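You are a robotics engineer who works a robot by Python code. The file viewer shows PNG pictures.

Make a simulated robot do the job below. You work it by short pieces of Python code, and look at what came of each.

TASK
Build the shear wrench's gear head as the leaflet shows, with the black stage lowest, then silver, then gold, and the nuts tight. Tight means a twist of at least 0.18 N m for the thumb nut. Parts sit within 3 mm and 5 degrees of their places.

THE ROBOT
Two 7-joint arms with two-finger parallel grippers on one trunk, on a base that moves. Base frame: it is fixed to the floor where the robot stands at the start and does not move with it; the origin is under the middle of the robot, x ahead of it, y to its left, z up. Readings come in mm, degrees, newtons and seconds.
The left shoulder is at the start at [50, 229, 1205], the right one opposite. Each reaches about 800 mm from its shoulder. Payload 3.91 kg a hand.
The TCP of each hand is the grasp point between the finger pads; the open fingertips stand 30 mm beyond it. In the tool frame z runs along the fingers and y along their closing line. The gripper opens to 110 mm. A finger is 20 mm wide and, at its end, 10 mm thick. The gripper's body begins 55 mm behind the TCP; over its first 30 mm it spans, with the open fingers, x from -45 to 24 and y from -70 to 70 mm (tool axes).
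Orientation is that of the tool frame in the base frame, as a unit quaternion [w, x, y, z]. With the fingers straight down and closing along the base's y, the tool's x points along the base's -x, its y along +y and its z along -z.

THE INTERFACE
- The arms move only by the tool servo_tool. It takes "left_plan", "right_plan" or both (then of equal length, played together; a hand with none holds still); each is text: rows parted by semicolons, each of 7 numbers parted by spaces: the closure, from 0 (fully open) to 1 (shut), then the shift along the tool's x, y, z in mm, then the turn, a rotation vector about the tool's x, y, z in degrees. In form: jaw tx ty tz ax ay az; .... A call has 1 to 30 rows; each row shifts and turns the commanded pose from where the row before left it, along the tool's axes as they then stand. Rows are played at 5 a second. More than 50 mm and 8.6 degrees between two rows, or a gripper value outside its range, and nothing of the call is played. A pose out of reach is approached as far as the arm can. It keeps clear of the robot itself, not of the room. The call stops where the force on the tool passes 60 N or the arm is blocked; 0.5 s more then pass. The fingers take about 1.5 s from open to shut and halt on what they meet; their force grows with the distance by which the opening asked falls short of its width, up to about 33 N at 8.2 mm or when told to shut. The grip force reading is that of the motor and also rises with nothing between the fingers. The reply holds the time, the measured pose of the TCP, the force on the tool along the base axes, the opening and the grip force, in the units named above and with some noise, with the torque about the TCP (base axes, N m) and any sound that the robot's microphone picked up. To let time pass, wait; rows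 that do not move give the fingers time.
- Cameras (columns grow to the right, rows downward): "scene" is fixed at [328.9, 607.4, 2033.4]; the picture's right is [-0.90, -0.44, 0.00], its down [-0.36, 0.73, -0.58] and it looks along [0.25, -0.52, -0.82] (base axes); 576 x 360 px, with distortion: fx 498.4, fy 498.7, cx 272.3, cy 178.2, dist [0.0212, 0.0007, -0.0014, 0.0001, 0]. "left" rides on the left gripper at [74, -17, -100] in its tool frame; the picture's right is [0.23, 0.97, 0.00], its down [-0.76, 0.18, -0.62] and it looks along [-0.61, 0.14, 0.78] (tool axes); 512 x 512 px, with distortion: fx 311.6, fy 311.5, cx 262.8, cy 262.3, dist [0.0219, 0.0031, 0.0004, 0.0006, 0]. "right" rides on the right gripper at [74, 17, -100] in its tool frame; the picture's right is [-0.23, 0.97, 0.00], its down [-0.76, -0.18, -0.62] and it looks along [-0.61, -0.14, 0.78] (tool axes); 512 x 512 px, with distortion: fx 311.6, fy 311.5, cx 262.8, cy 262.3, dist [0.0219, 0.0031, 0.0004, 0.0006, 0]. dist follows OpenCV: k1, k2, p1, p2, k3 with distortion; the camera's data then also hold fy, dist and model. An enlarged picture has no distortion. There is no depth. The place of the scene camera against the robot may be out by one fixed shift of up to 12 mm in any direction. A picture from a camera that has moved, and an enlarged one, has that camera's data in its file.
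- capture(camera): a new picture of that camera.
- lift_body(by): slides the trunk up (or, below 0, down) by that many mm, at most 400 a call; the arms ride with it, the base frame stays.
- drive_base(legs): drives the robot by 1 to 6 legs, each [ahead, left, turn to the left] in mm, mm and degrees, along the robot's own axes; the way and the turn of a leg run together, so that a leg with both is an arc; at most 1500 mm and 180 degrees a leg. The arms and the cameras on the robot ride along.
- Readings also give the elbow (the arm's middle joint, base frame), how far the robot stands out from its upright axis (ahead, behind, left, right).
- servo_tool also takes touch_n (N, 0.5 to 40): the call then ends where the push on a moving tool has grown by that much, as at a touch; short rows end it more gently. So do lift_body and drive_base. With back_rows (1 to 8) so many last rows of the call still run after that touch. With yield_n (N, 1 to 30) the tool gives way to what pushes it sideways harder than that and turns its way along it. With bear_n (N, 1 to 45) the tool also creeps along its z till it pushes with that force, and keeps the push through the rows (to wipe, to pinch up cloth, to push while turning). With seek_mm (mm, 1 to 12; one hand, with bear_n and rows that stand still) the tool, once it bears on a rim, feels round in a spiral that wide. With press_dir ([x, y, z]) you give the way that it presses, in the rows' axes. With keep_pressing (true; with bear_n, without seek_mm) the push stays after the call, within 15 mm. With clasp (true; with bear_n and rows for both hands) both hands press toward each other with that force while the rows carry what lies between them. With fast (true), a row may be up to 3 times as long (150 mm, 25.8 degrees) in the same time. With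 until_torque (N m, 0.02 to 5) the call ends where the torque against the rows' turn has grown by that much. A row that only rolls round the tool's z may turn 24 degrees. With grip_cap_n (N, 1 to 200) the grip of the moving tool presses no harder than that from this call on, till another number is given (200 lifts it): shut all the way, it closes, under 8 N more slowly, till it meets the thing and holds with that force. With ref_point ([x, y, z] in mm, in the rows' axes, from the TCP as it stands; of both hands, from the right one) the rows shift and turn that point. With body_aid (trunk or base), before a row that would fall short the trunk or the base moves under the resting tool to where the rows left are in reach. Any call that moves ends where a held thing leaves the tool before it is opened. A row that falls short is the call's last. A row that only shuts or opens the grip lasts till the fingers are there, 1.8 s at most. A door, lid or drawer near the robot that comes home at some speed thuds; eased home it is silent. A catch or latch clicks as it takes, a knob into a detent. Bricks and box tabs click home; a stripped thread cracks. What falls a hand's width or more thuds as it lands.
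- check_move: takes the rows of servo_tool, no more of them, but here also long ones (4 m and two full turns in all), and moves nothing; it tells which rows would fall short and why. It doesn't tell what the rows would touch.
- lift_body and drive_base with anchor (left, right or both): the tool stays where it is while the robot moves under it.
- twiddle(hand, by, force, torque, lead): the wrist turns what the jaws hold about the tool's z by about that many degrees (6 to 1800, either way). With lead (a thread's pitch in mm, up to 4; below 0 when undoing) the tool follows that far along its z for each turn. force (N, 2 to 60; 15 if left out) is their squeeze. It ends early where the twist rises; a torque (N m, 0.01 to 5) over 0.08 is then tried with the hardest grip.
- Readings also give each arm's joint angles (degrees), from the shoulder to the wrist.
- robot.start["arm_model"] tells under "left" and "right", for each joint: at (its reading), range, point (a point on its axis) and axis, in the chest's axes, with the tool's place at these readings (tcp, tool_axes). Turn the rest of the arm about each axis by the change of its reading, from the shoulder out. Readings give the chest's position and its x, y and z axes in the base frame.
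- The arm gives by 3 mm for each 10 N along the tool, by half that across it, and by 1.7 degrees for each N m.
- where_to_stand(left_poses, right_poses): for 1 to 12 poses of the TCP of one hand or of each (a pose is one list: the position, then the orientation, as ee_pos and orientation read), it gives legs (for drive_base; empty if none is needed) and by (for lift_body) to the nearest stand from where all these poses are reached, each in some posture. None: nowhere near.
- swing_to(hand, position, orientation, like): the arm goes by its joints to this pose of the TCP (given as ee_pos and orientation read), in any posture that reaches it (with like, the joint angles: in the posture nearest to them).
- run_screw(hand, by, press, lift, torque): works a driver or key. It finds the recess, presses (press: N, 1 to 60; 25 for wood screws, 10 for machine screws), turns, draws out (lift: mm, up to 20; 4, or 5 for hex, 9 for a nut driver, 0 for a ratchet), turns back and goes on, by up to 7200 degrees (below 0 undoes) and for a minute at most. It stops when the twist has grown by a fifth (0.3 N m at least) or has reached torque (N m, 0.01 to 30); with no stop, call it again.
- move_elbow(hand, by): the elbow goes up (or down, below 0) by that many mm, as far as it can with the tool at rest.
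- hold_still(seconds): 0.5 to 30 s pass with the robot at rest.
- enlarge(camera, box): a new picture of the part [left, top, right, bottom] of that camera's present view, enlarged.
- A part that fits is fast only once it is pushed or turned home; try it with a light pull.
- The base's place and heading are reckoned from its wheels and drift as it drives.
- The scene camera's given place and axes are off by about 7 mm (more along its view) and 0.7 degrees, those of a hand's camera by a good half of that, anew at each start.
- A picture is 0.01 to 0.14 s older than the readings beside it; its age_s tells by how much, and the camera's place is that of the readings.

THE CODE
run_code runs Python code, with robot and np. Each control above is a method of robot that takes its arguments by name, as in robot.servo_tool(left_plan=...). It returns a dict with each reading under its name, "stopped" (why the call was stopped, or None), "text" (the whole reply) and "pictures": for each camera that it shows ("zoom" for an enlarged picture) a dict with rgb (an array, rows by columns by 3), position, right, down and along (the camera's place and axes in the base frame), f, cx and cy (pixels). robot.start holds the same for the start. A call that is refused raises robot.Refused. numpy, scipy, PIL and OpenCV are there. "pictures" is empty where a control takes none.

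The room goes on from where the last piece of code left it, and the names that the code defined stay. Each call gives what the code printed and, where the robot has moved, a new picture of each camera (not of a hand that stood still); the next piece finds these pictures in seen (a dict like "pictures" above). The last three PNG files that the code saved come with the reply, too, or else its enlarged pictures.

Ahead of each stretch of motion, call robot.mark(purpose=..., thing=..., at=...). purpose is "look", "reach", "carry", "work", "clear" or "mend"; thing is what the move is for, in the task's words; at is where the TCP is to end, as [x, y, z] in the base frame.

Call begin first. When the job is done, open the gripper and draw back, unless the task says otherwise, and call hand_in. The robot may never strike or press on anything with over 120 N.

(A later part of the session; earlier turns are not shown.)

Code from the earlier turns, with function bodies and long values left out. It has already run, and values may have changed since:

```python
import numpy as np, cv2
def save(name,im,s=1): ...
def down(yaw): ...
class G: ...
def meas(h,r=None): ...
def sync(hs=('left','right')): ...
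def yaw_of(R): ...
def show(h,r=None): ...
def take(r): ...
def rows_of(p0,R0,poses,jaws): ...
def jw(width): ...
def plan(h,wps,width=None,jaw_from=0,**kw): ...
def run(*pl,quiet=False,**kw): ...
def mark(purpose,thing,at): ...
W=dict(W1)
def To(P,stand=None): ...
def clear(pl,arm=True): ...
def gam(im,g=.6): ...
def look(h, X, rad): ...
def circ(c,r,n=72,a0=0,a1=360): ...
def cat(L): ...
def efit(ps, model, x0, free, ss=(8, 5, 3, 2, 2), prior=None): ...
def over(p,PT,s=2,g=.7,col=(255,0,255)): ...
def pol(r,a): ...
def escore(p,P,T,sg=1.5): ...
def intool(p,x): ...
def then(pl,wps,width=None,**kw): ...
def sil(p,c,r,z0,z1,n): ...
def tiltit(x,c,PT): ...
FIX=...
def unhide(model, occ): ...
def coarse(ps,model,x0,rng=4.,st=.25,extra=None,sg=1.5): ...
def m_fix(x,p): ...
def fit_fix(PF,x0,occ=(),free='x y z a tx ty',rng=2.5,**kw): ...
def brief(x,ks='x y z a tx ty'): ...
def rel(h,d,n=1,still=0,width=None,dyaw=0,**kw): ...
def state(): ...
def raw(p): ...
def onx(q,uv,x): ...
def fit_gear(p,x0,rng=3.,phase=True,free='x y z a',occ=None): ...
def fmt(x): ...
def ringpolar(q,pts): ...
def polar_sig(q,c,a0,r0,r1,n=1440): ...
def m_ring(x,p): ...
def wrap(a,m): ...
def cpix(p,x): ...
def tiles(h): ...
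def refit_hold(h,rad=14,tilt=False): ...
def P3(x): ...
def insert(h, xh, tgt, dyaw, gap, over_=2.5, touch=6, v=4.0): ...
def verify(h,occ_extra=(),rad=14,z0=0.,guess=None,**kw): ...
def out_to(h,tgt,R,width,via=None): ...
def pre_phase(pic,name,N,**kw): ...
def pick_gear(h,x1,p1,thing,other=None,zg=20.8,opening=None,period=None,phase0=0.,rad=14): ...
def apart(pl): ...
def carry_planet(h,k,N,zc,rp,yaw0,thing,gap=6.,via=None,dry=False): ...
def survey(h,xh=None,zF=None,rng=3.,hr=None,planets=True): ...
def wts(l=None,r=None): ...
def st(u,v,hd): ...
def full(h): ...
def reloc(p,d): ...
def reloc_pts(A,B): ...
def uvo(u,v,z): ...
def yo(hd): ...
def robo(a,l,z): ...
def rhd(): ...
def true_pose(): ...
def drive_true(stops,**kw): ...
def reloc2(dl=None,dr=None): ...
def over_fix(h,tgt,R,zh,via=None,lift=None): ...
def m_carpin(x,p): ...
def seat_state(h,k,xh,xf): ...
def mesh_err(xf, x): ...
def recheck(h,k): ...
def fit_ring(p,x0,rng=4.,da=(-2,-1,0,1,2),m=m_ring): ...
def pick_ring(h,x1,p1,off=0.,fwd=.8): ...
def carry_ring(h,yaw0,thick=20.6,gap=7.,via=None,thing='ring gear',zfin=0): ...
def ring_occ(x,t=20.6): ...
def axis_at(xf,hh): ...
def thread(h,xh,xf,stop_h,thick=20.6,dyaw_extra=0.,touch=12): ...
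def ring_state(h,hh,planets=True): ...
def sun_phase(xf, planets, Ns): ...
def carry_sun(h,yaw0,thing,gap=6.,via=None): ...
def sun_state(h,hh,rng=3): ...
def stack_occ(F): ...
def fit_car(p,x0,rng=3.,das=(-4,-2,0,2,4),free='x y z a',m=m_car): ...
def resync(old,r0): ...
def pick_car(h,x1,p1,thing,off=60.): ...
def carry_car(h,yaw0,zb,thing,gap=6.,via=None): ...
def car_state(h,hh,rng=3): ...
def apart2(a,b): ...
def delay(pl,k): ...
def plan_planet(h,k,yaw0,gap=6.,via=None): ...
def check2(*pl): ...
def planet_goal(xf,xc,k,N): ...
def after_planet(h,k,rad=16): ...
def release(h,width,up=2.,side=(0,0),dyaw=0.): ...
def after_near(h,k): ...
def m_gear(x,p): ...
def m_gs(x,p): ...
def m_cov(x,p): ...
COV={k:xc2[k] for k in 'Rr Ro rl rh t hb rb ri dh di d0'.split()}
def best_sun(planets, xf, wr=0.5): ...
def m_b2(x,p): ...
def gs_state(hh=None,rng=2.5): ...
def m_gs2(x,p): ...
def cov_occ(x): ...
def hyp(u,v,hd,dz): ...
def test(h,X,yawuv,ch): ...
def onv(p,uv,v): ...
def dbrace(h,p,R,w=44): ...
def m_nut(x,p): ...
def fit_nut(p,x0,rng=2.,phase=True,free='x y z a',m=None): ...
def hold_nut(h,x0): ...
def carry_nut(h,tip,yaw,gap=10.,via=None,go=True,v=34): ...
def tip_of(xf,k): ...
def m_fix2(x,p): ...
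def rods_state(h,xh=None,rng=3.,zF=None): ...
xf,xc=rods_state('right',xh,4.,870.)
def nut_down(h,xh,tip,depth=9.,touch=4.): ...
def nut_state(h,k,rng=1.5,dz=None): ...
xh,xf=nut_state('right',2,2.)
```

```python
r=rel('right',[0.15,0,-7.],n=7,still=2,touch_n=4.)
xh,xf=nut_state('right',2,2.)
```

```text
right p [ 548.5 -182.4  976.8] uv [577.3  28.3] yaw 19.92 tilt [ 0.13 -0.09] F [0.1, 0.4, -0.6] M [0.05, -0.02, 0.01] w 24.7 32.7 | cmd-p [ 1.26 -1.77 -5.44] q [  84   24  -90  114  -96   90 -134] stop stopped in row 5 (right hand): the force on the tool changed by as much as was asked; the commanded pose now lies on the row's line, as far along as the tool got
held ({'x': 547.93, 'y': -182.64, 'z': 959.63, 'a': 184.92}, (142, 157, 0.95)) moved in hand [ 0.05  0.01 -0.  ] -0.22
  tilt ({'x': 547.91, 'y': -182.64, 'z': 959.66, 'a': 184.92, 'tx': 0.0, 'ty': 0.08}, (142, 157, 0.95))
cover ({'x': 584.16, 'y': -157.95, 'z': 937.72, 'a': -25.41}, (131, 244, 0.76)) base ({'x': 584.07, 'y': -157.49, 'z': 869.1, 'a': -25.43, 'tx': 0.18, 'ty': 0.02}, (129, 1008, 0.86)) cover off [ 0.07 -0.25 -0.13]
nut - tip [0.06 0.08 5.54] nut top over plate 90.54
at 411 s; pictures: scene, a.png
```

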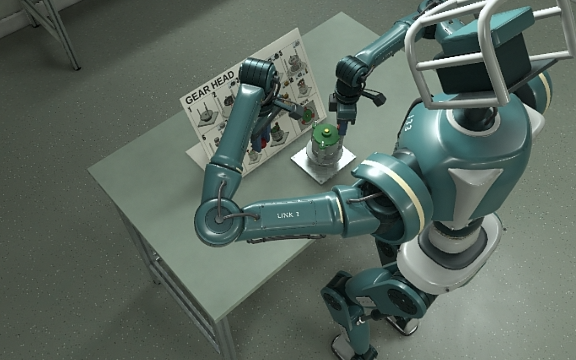

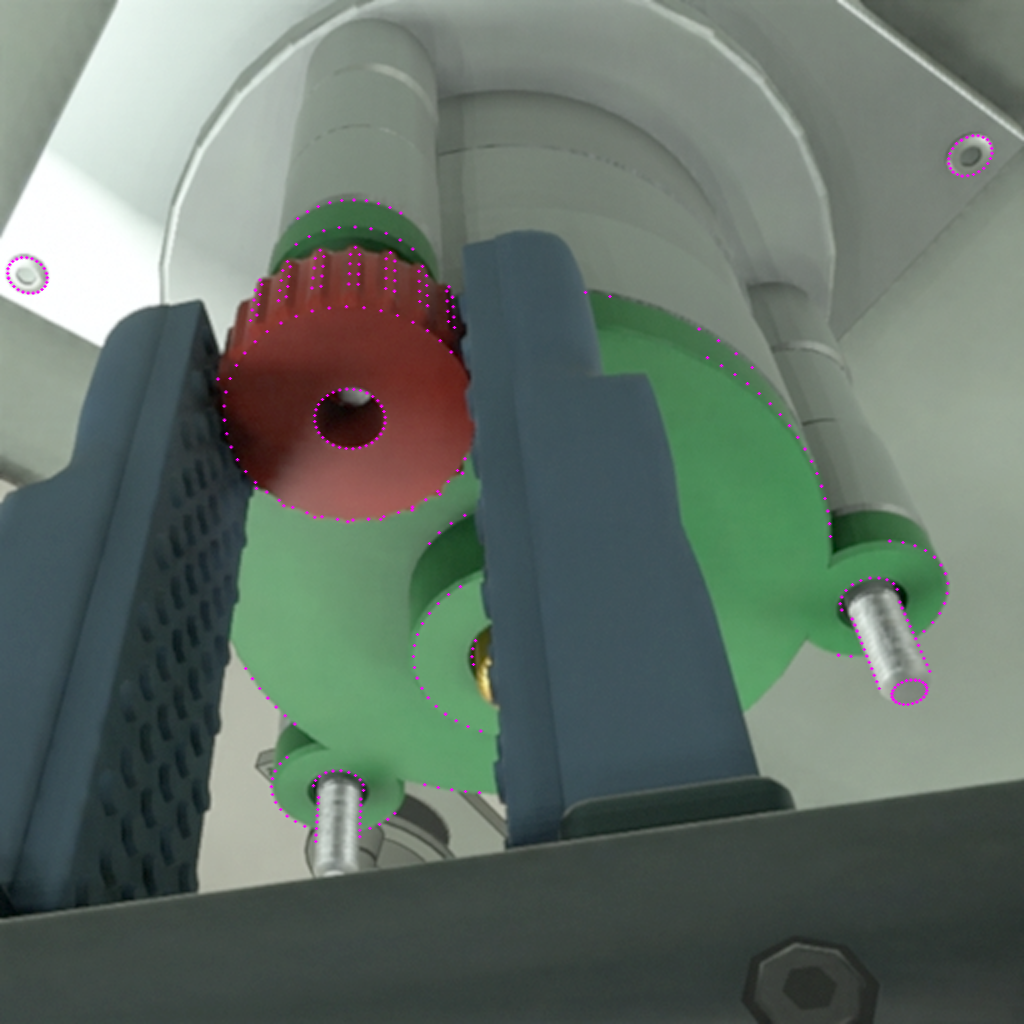

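```python
def roll(h,deg,step=24.,**kw):
    n=int(np.ceil(abs(deg)/step)); rows=['1 0 0 0 0 0 %.2f'%(deg/n)]*n
    r=take(robot.servo_tool(**{h+'_plan':'; '.join(rows)},**kw)); sync([h]); G.jaw[h]=1.; show(h); return r
mark('work','thumb nut',G.cmd['right'][0]-[0,0,5])
r=roll('right',200,20,bear_n=4,until_torque=.12,ref_point=[.4,0,0])
print(r['text'])
xh,xf=nut_state('right',2,2.)
```

```text
right p [ 547.3 -183.4  977.7] uv [576.6  26.9] yaw 179.89 tilt [0.   0.11] F [-0.3, 0.9, 5.5] M [0.03, 0.04, 0.01] w 24.7 32.6 | cmd-p [0. 0. 0.] q [  74   24  -80  115 -102   98   64] stop None
clock: 413.6
left_ee_pos: [680.0, 74.9, 1144.6]
left_orientation: [-0.001, 0.084, 0.996, -0.001]
left_contact_force: [-0.5, 0.3, 0.1]
left_moment: [0.0, -0.03, -0.05]
left_gripper_width: 24.3
left_finger_force: 33.0
left_joint angles: [98.0, 60.6, -73.1, 118.6, -74.3, 108.7, -104.0]
left_elbow: [638.4, 354.5, 1231.7]
right_ee_pos: [547.3, -183.4, 977.7]
right_orientation: [-0.001, 1.0, -0.001, 0.0]
right_contact_force: [-0.3, 0.9, 5.5]
right_moment: [0.03, 0.04, 0.01]
right_gripper_width: 24.7
right_finger_force: 32.6
right_joint angles: [74.0, 23.5, -80.5, 114.6, -102.1, 98.5, 64.5]
right_elbow: [403.4, -442.3, 1123.7]
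right joints allow a turn about the tool's z of: [110.0, -230.0]
trunk travel left (down, up): [-423.0, 80.0]
robot x, y, heading: [241.6, -4.9, -24.6]
stands out: [455.0, 295.0, 556.0, 393.0]
chest position: [239.7, -1.9, 1203.1]
chest axes: [[0.9101, -0.4144, 0.0003], [0.4144, 0.9101, -0.0001], [-0.0003, 0.0002, 1.0]]
held ({'x': 547.88, 'y': -183.37, 'z': 960.49, 'a': 344.87}, (138, 157, 0.91)) moved in hand [ 0.01 -0.01  0.04] -0.2
  tilt ({'x': 547.97, 'y': -183.4, 'z': 960.66, 'a': 344.96, 'tx': -0.25, 'ty': -0.4}, (136, 157, 0.93))
cover ({'x': 584.18, 'y': -158.89, 'z': 939.06, 'a': -25.8}, (196, 248, 0.87)) base ({'x': 584.25, 'y': -158.95, 'z': 870.34, 'a': -25.82, 'tx': -0.21, 'ty': 0.01}, (122, 1008, 0.89)) cover off [-0.09 -0.2  -0.03]
nut - tip [ 0.   -0.02  5.15] nut top over plate 90.15
at 414 s; pictures: scene, right, a.png
```

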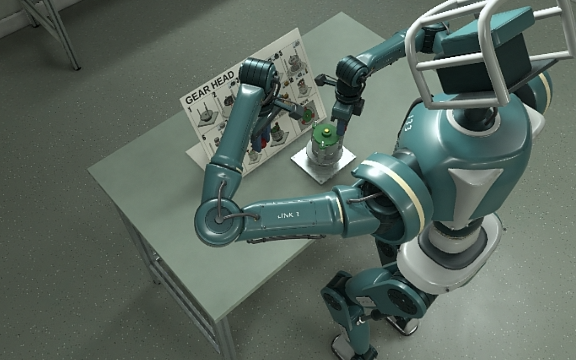

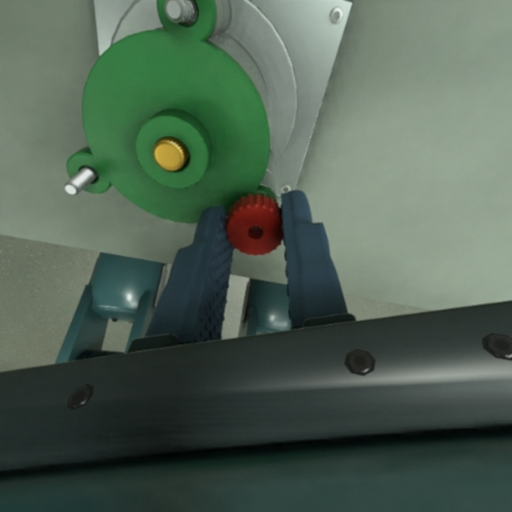

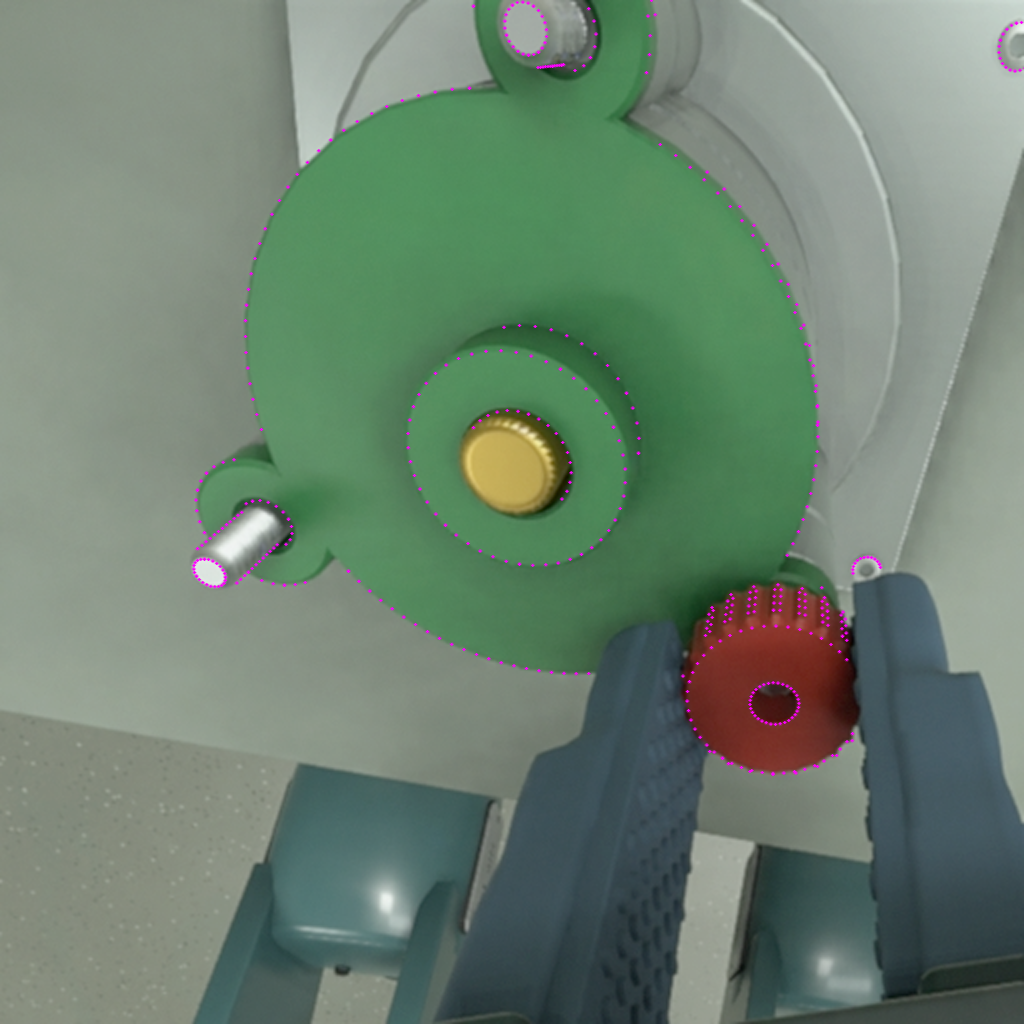

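```python
def tw(h,by,torque=.3,force=15,lead=1.):
    t0=G.r['clock']; r=take(robot.twiddle(hand=h,by=by,force=force,torque=torque,lead=lead)); sync([h]); G.jaw[h]=jw(r[h+'_gripper_width']); show(h)
    print('took %.1f'%(r['clock']-t0),[l for l in r['text'].split('\n') if not l.startswith(('left_','right_','chest','robot x','stands','trunk','clock'))]); return r
def nut_free(h,k,top,rng=2.):
    F=dict(G.Fh[h]); F.setdefault('tx',0.); F.setdefault('ty',0.); p,R=G.cmd[h]; t=tip_of(F,k); t[2]=F['z']+top
    pn=look(h,t-[0,0,4],24); x=fit_nut(pn,dict(x=t[0],y=t[1],z=t[2]),rng); xf,xc=rods_state(h,x,rng); d=P3(x)-tip_of(xf,k)
    # the nut sits on the rod, so its offset along the view tells its height better than its size does
    v=P3(x)-pn['position']; s=-(d[:2]@v[:2])/(v[:2]@v[:2]); print('nut',brief(x),'- tip',d.round(2),'top %.2f, by the rod line %.2f'%(d[2]+85,d[2]+85+s*v[2]),'in tool',intool(pn,x).round(2))
    save('b.png',gam(pn['rgb'],.7),1.5); return x,xf
r=tw('right',900)
x,xf=nut_free('right',2,87.7)
```

```text
right p [ 546.9 -181.8  976.6] uv [575.6  28.3] yaw 93.08 tilt [ 0.27 -1.05] F [-0.19, -0.16, 0.24] M [-0.02, 0.0, -0.04] w 109.6 0.1 | cmd-p [0. 0. 0.] q [  67   21  -73  115 -108  106  150] stop None
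took 70.6 ['fingers rolled: 450.0', 'strokes: 6']
cover ({'x': 584.25, 'y': -157.21, 'z': 938.11, 'a': -25.46}, (202, 238, 0.83)) base ({'x': 583.48, 'y': -157.93, 'z': 869.63, 'a': -25.33, 'tx': 0.22, 'ty': 0.02}, (73, 918, 0.86)) cover off [ 0.75  0.98 -0.27]
nut ({'x': 547.47, 'y': -182.79, 'z': 958.2, 'a': -0.27}, (150, 157, 0.95)) - tip [0.14 0.49 3.57] top 88.57, by the rod line 89.40 in tool [ 0.63 -0.42 18.42]
at 484 s; pictures: scene, right, a.png, b.png
```

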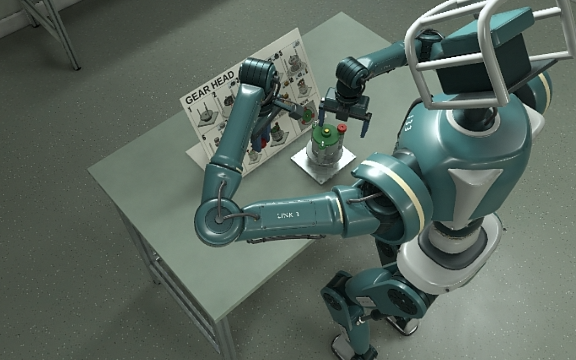

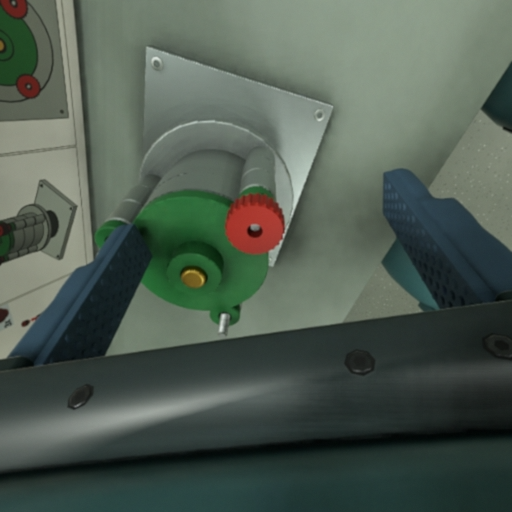

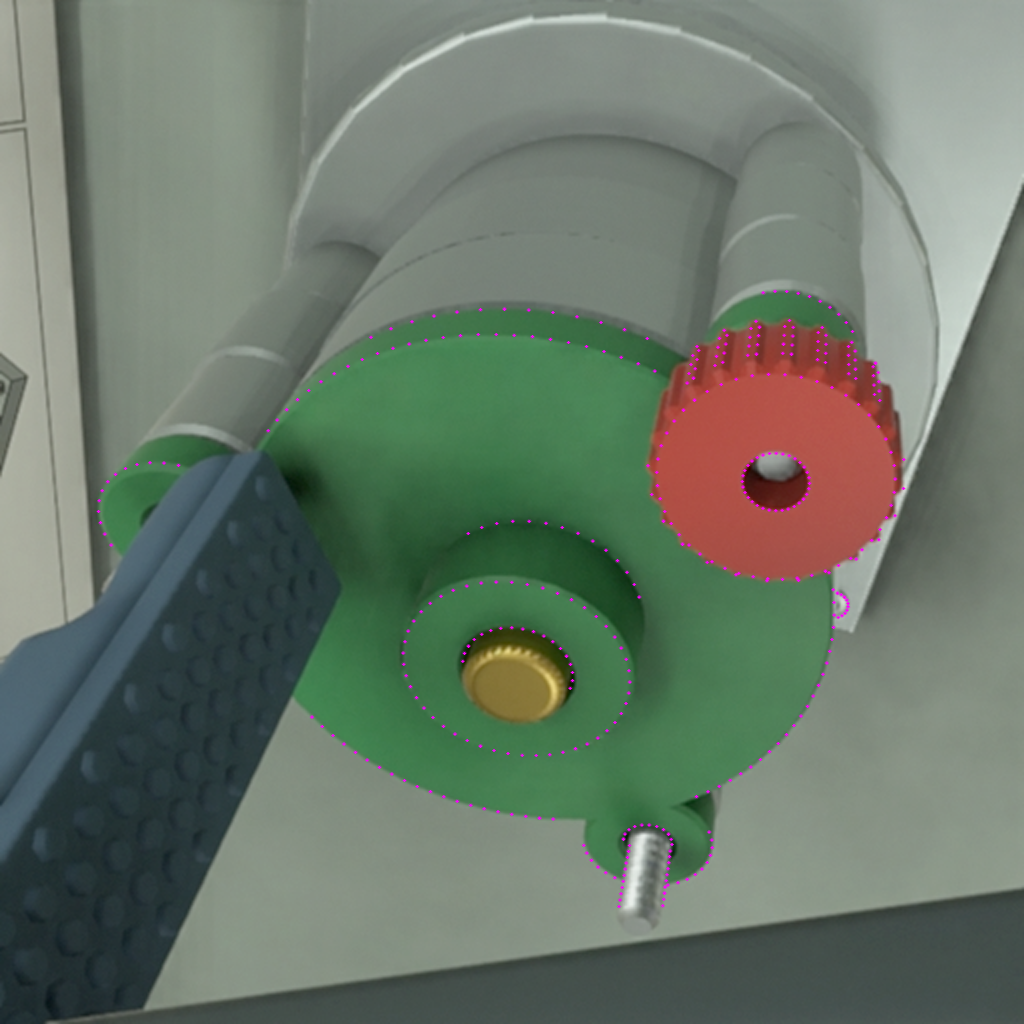

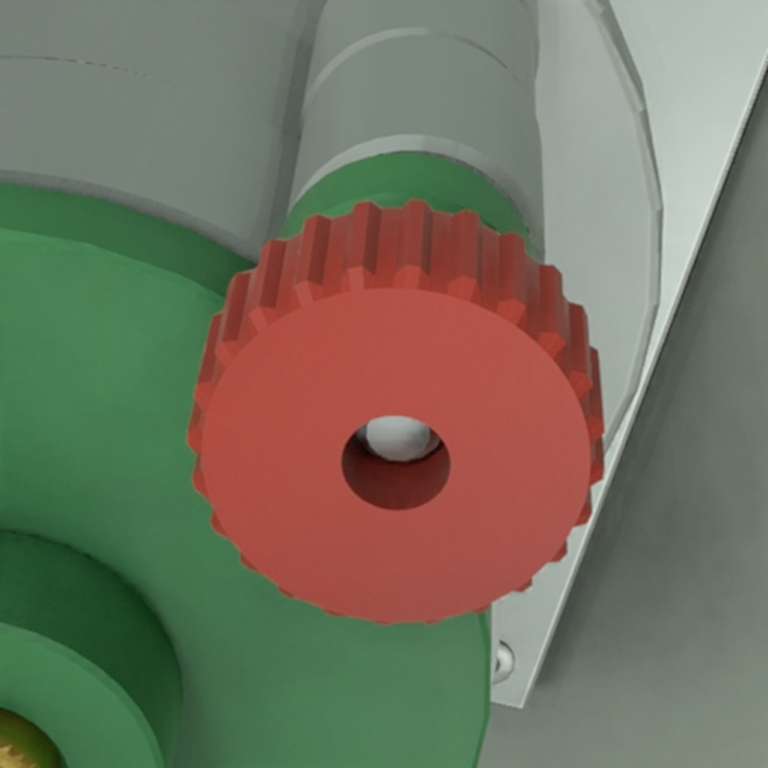

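```python
h='right'; p0,R0=G.cmd[h]; yw=yaw_of(R0); c=np.array([547.4,-182.6,x['z']+17.8])
mark('work','thumb nut',c-[0,0,3])
pl=dict(h=h,poses=[(c+[0,0,8.],down(yw))]*2,jaws=[G.jaw[h],jw(33)])
rows=rows_of(*G.cmd[h],pl['poses'],pl['jaws']); rows[1]='%.4f 0 0 0 0 0 0'%jw(33)
rows+=['%.4f 0 0 %.3f 0 0 -24'%(jw(33),0 if i<4 else 1.) for i in range(12)]; print(rows)
try:
    r=take(robot.servo_tool(right_plan='; '.join(rows))); G.cmd[h]=(c,down(yw+288)); G.jaw[h]=jw(33); show(h)
    x,xf=nut_free('right',2,88.6)
except robot.Refused as e: print('refused',e)
```

```text
['0.0036 0.962 -0.484 -7.377 -0.215 -1.059 0.002', '0.7000 0 0 0 0 0 0', '0.7000 0 0 0.000 0 0 -24', '0.7000 0 0 0.000 0 0 -24', '0.7000 0 0 0.000 0 0 -24', '0.7000 0 0 0.000 0 0 -24', '0.7000 0 0 1.000 0 0 -24', '0.7000 0 0 1.000 0 0 -24', '0.7000 0 0 1.000 0 0 -24', '0.7000 0 0 1.000 0 0 -24', '0.7000 0 0 1.000 0 0 -24', '0.7000 0 0 1.000 0 0 -24', '0.7000 0 0 1.000 0 0 -24', '0.7000 0 0 1.000 0 0 -24']
right p [ 549.1 -183.1  977.1] uv [578.2  27.9] yaw 21.56 tilt [-0.02  0.11] F [-0.3, -0.8, -0.9] M [0.01, 0.01, 0.0] w 32.6 0.0 | cmd-p [-1.7  0.5 -1.1] q [  85   24  -91  114  -96   89 -135] stop None
cover ({'x': 583.96, 'y': -157.07, 'z': 938.22, 'a': -25.04}, (136, 236, 0.81)) base ({'x': 583.2, 'y': -157.47, 'z': 869.5, 'a': -25.05, 'tx': 0.09, 'ty': 0.06}, (107, 1008, 0.79)) cover off [ 0.69  0.5  -0.03]
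nut ({'x': 547.27, 'y': -182.71, 'z': 958.23, 'a': 0.15}, (138, 148, 0.98)) - tip [0.05 0.1  3.74] top 88.74, by the rod line 88.82 in tool [ 0.13 -0.1  17.76]
at 488 s; pictures: scene, right, a.png, b.png
```

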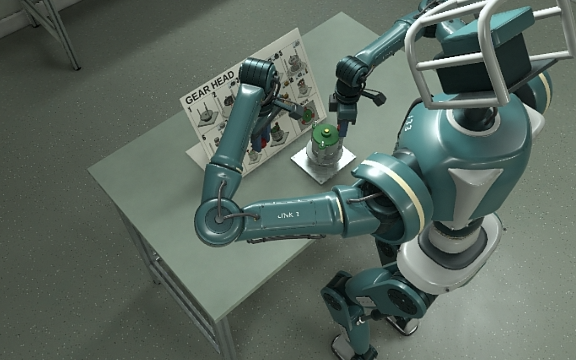

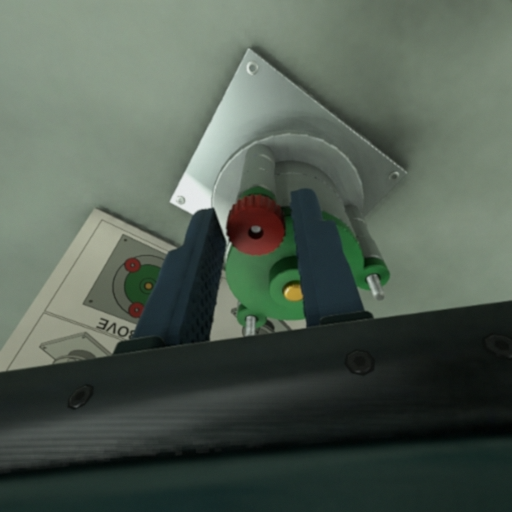

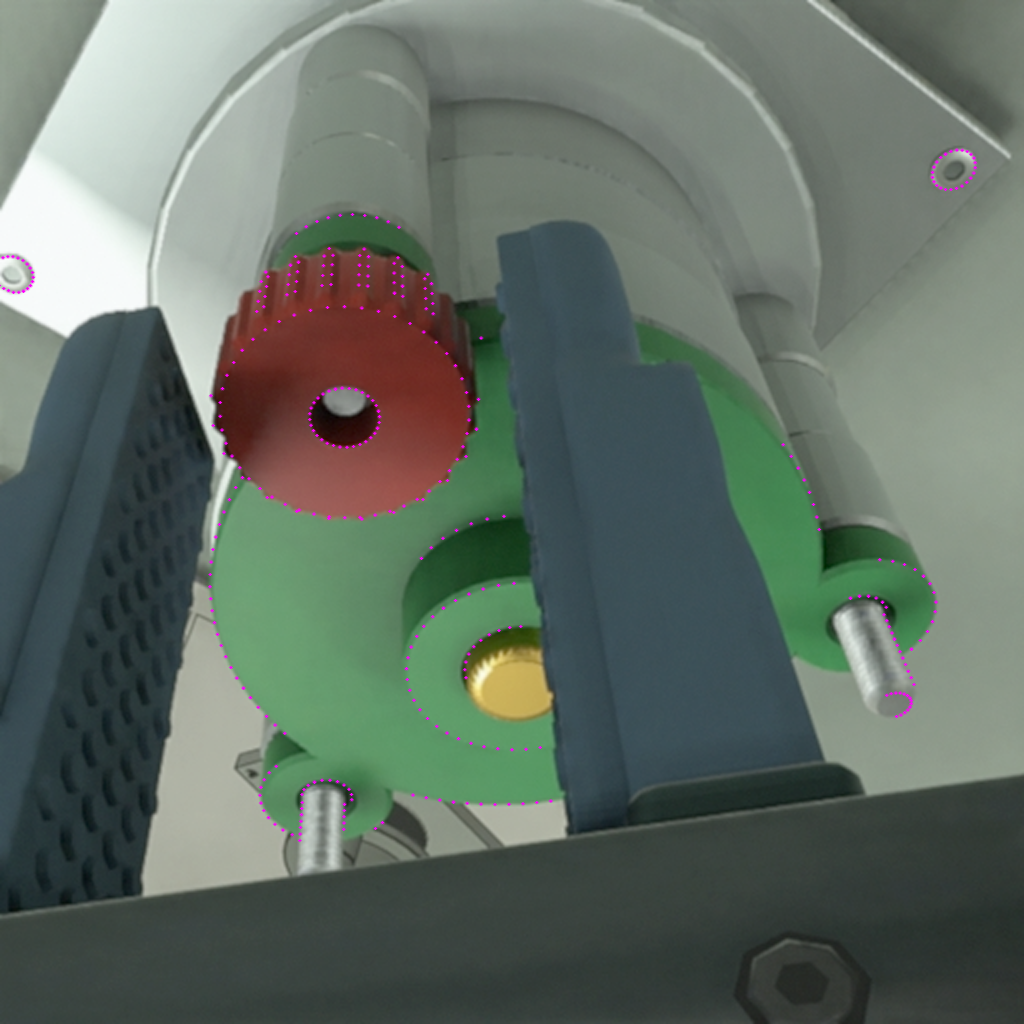

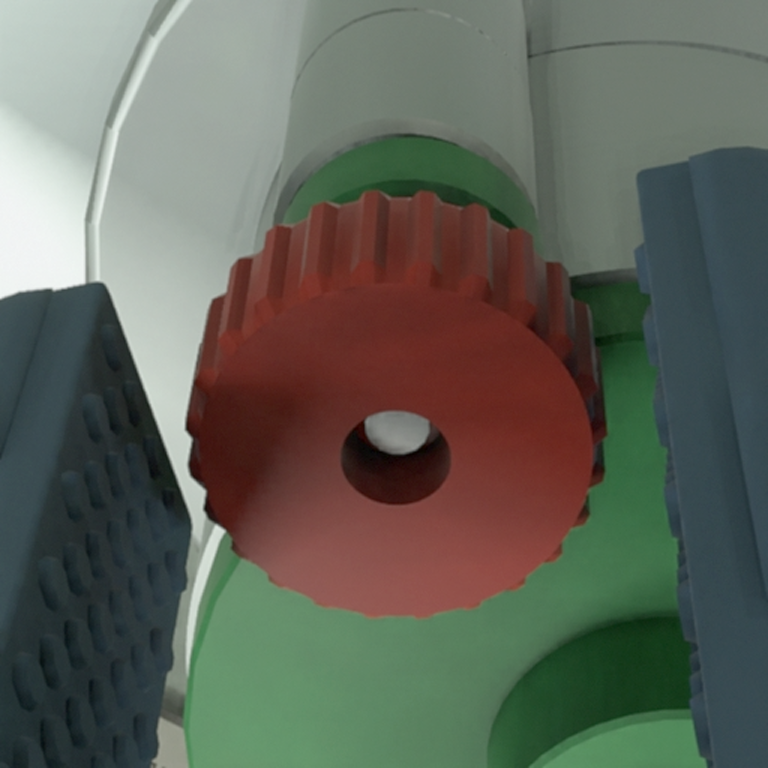

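```python
JO=jw(33)
def do(h,rows,**kw):
    t0=G.r['clock']; r=take(robot.servo_tool(**{h+'_plan':'; '.join(rows)},**kw)); p,R=meas(h)
    print('%.1fs'%(r['clock']-t0),'p',p,'yaw %.1f'%yaw_of(R),'F',r[h+'_contact_force'],'M',r[h+'_moment'],'w',r[h+'_gripper_width'],r[h+'_finger_force'],'q7',r[h+'_joint angles'][6],r['stopped'],r.get('sound','')); return r
def fwd(n,step=24.): return ['1 0 0 %.4f 0 0 %.2f'%(step/360,step)]*n
def back(n,step=24.): return ['%.4f 0 0 0 0 0 0'%JO]+['%.4f 0 0 0 0 0 %.2f'%(JO,-step)]*n
SHUT=['1 0 0 0 0 0 0']
def run_down(h,strokes,first_back=0,n=12):
    for i in range(strokes):
        nb=n if i else first_back
        r=do(h,(back(nb) if nb else [])+SHUT+fwd(n),until_torque=.1,grip_cap_n=15); G.jaw[h]=1.
        if r['stopped']: break
    sync([h]); return r
r=run_down('right',2)
def held_top(h,k):
    H=G.hold[h]; p,R=G.cmd[h]; t=p+R@H['t']; pn=look(h,t-[0,0,4],22); x=fit_nut(pn,dict(x=t[0],y=t[1],z=t[2]),1.5); xf,xc=rods_state(h,x,3.); d=P3(x)-tip_of(xf,k)
    print('nut',brief(x),'- tip',d.round(2),'top %.2f'%(d[2]+85),'in tool',intool(pn,x).round(2)); save('b.png',gam(pn['rgb'],.7),1.5); return x,xf
x,xf=held_top('right',2)
```

```text
3.7s p [ 547.7 -183.7  975. ] yaw 92.9 F [0.0, -0.5, 0.2] M [0.0, -0.09, 0.03] w 23.6 15.8 q7 151.3 None 
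6.9s p [ 547.9 -183.8  974.5] yaw 92.8 F [-1.6, 3.3, -0.8] M [0.03, 0.03, 0.07] w 25.0 12.6 q7 151.1 None 
cover ({'x': 584.71, 'y': -158.83, 'z': 938.62, 'a': -25.79}, (125, 240, 0.88)) base ({'x': 583.89, 'y': -159.54, 'z': 869.99, 'a': -25.49, 'tx': -0.04, 'ty': 0.21}, (107, 888, 0.89)) cover off [ 0.57  0.66 -0.13]
nut ({'x': 547.84, 'y': -184.36, 'z': 957.42, 'a': -4.33}, (136, 148, 0.96)) - tip [-0.1   0.04  2.43] top 87.43 in tool [ 0.59  0.02 17.08]
at 499 s; pictures: scene, right, a.png, b.png
```

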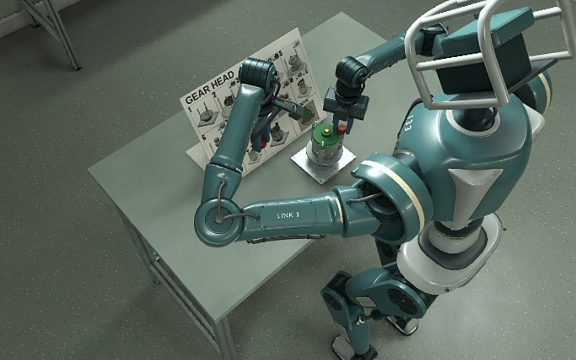

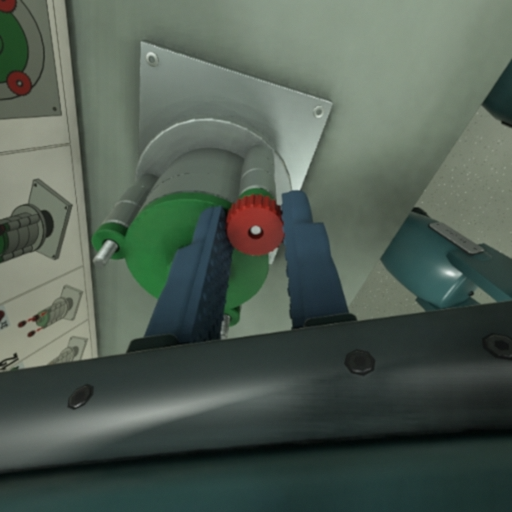

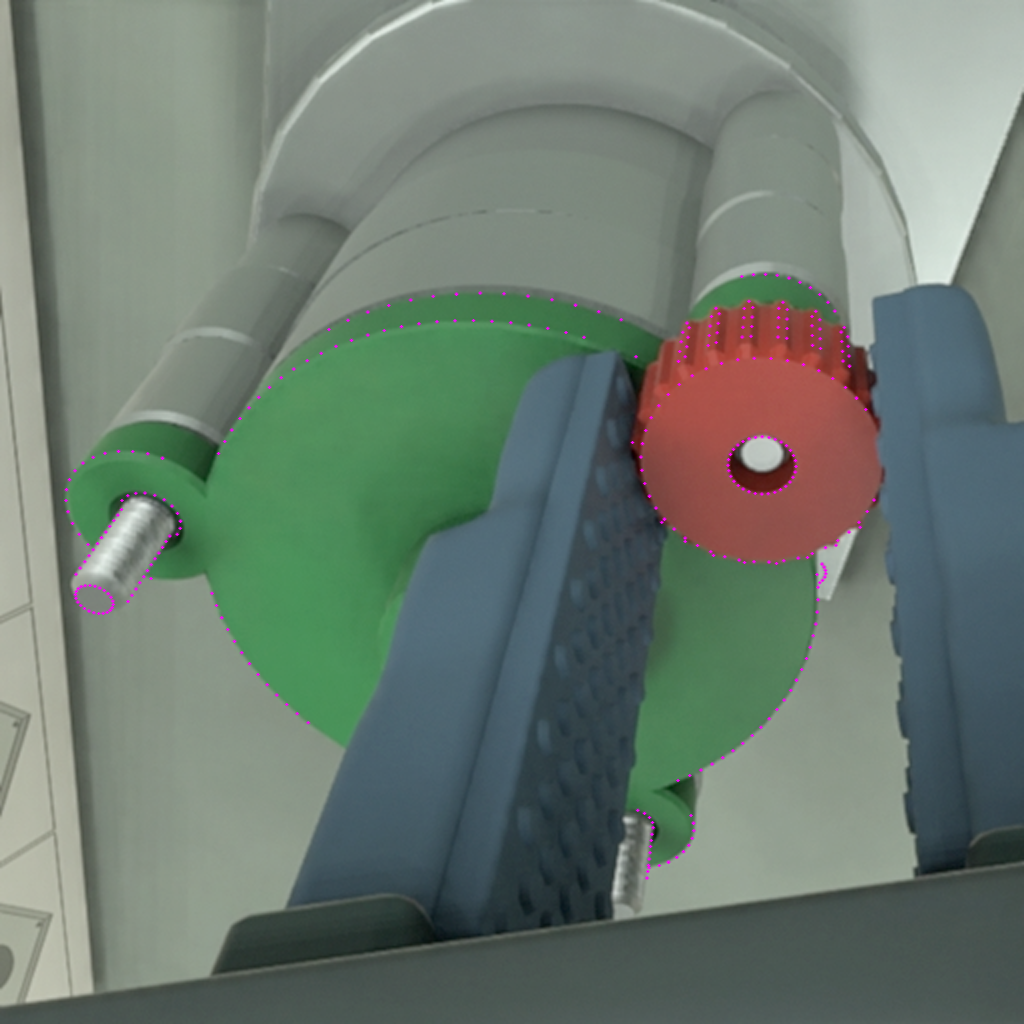

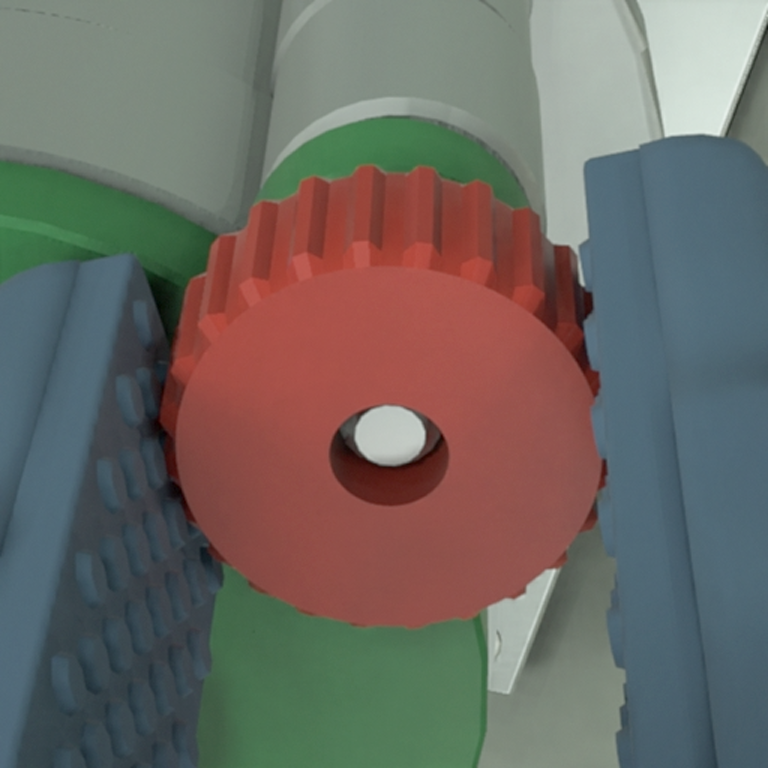

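```python
def tip_depth(pn,x,d0):
    m=lambda y,p:circ(P3(x)+[y['dx'],y['dy'],-y['d']],1.98,24)
    best=max((escore(pn,*m(dict(d=d,dx=0,dy=0),pn),1.5).sum(),d) for d in np.arange(d0-2,d0+2,.1))[1]
    y=efit(pn,m,dict(d=best,dx=0.,dy=0.),'d',(4,3,2)); print('tip below the top %.2f'%y['d'],y['_q']); return y['d']
def held_top(h,k,d0=1.5,base=True):
    H=G.hold[h]; p,R=G.cmd[h]; t=p+R@H['t']; pn=look(h,t-[0,0,4],20); x=fit_nut(pn,dict(x=t[0],y=t[1],z=t[2]),1.5); xf=None
    print('nut',brief(x),'in tool',intool(pn,x).round(2),'rib turn in hand %.2f'%wrap(x['a']-yaw_of(pn['Rt']),15)); tip_depth(pn,x,d0)
    if base:
        xf,xc=rods_state(h,x,3.); d=P3(x)-tip_of(xf,k); print('- tip',d.round(2),'top %.2f'%(d[2]+85))
    save('b.png',gam(pn['rgb'],.7),1.5); return x,xf
x,_=held_top('right',2,2.3,False)
r=run_down('right',3,12)
x,xf=held_top('right',2,1.)
```

```text
nut ({'x': 547.84, 'y': -184.36, 'z': 957.41, 'a': -4.31}, (137, 148, 0.98)) in tool [ 0.59  0.02 17.09] rib turn in hand -6.97
tip below the top 2.11 (24, 24, 0.96)
6.8s p [ 548.3 -183.5  973.4] yaw 154.0 F [1.2, 0.8, 0.1] M [-0.01, 0.05, -0.1] w 23.7 10.6 q7 90.7 stopped in row 25 (right hand): the torque grew by the amount asked; the commanded pose is now the measured one 
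nut ({'x': 548.14, 'y': -183.38, 'z': 956.24, 'a': 0.35}, (127, 157, 0.94)) in tool [-0.21 -0.03 17.16] rib turn in hand -3.39
tip below the top 1.43 (24, 24, 0.92)
cover ({'x': 584.75, 'y': -157.54, 'z': 938.4, 'a': -25.07}, (232, 254, 0.88)) base ({'x': 584.31, 'y': -158.3, 'z': 869.76, 'a': -25.03, 'tx': -0.1, 'ty': -0.07}, (152, 1008, 0.94)) cover off [ 0.53  0.64 -0.11]
- tip [-0.   -0.01  1.48] top 86.48
at 506 s; pictures: scene, right, a.png, b.png
```

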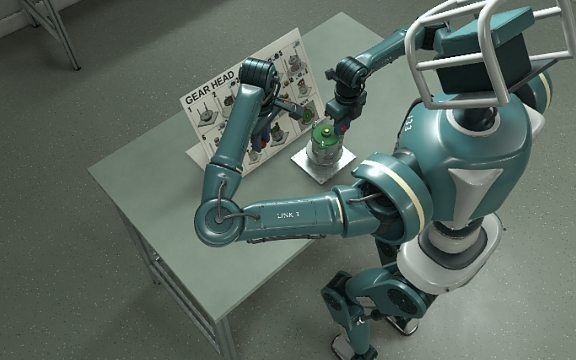

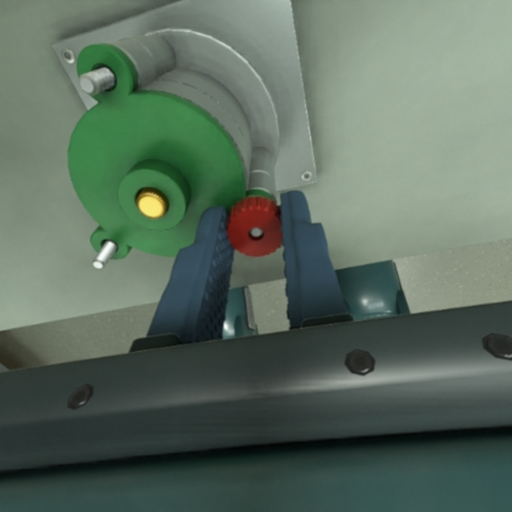

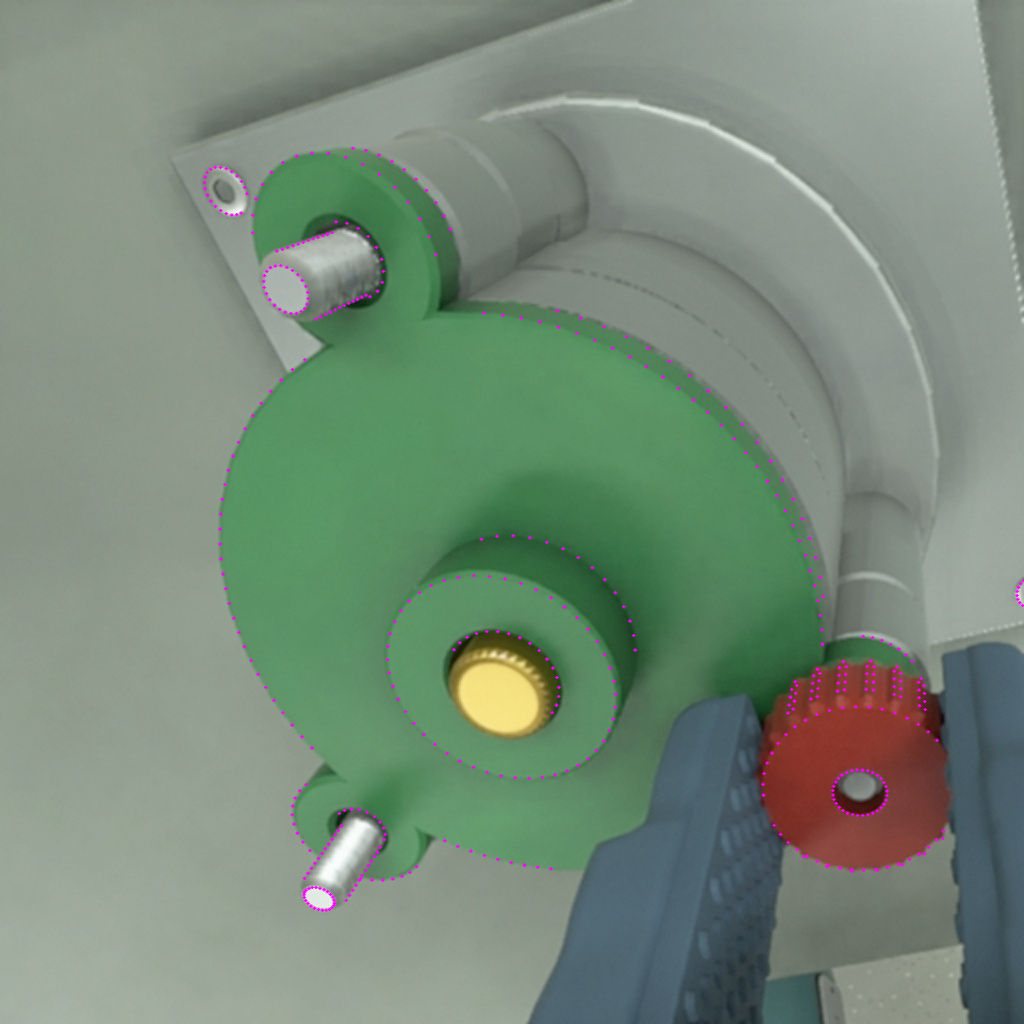

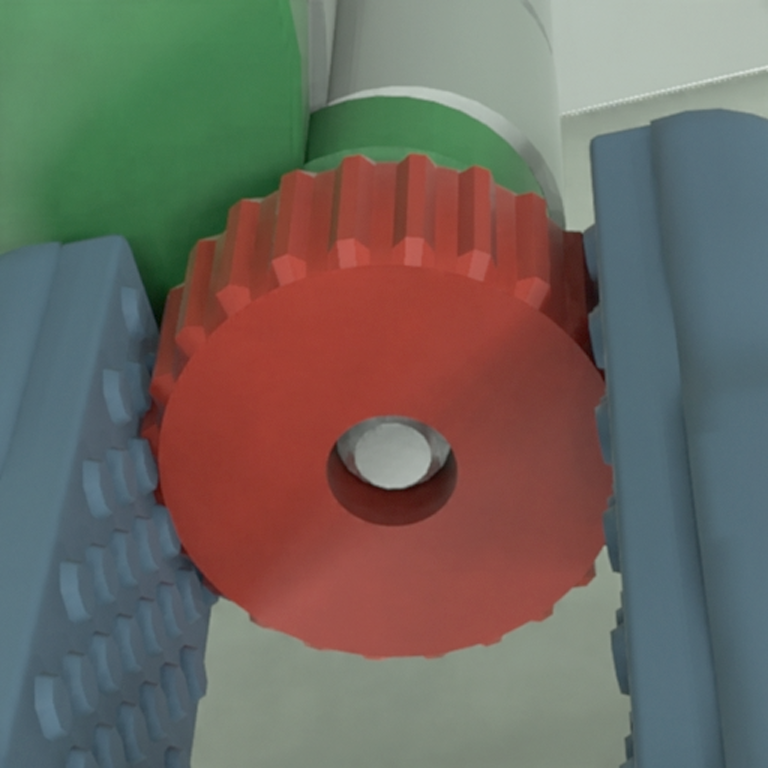

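```python
r=do('right',SHUT,grip_cap_n=200)
for i in range(14):
    m=r['right_moment'][2]; stp=3. if m<.15 else 1.5
    r=do('right',['1 0 0 0 0 0 %.2f'%(stp/2)]*2,until_torque=.3)
    if r['right_moment'][2]>=.26 or r['stopped']: break
sync(['right'])
x,_=held_top('right',2,1.3,False)
```

```text
0.4s p [ 548.3 -183.5  973.4] yaw 154.0 F [-0.6, 0.3, 0.0] M [0.0, -0.15, 0.0] w 23.2 32.0 q7 90.7 None 
0.7s p [ 548.3 -183.5  973.4] yaw 151.6 F [-1.1, -0.9, 0.3] M [-0.11, 0.05, 0.23] w 23.2 31.5 q7 93.1 None 
0.7s p [ 548.3 -183.5  973.4] yaw 150.1 F [-1.0, -0.9, -0.4] M [0.09, -0.03, 0.26] w 23.2 31.2 q7 94.5 None 
nut ({'x': 548.15, 'y': -183.42, 'z': 956.28, 'a': -3.35}, (126, 157, 0.95)) in tool [-0.18 -0.01 17.12] rib turn in hand -3.33
tip below the top 1.43 (24, 24, 1.0)
at 508 s; pictures: scene, right, b.png
```

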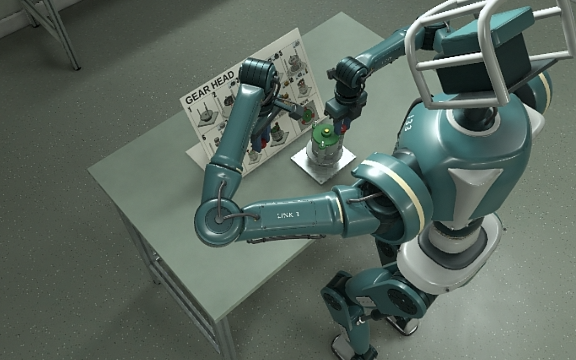

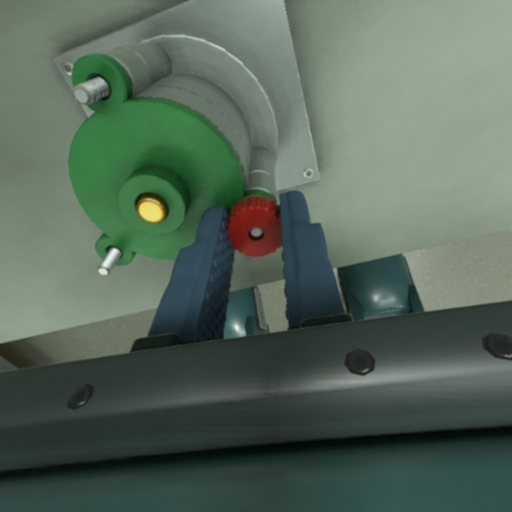

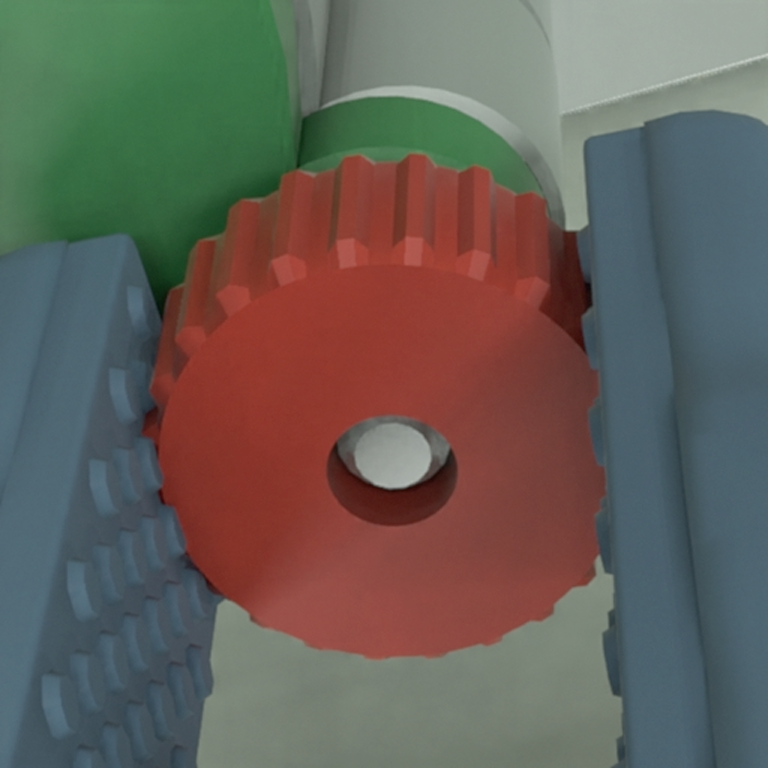

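```python
def twist(h,n=4):
    M=[G.r[h+'_moment'][2]]+[take(robot.hold_still(seconds=.5))[h+'_moment'][2] for i in range(n-1)]; print('twist',M,'mean %.3f'%np.mean(M)); return np.mean(M)
r=do('right',['1 0 0 0 0 0 1.5']*2,until_torque=.2); twist('right',4); sync(['right'])
x,_=held_top('right',2,1.3,False)
```

```text
0.7s p [ 548.3 -183.6  973.4] yaw 147.1 F [-0.9, -0.9, -0.6] M [0.06, -0.01, 0.28] w 23.2 31.4 q7 97.7 None 
twist [0.28, 0.16, 0.1, 0.02] mean 0.140
nut ({'x': 548.16, 'y': -183.49, 'z': 956.26, 'a': -6.64}, (125, 157, 0.92)) in tool [-0.18 -0.02 17.14] rib turn in hand -3.05
tip below the top 1.45 (24, 24, 0.96)
at 510 s; pictures: scene, right, b.png
```

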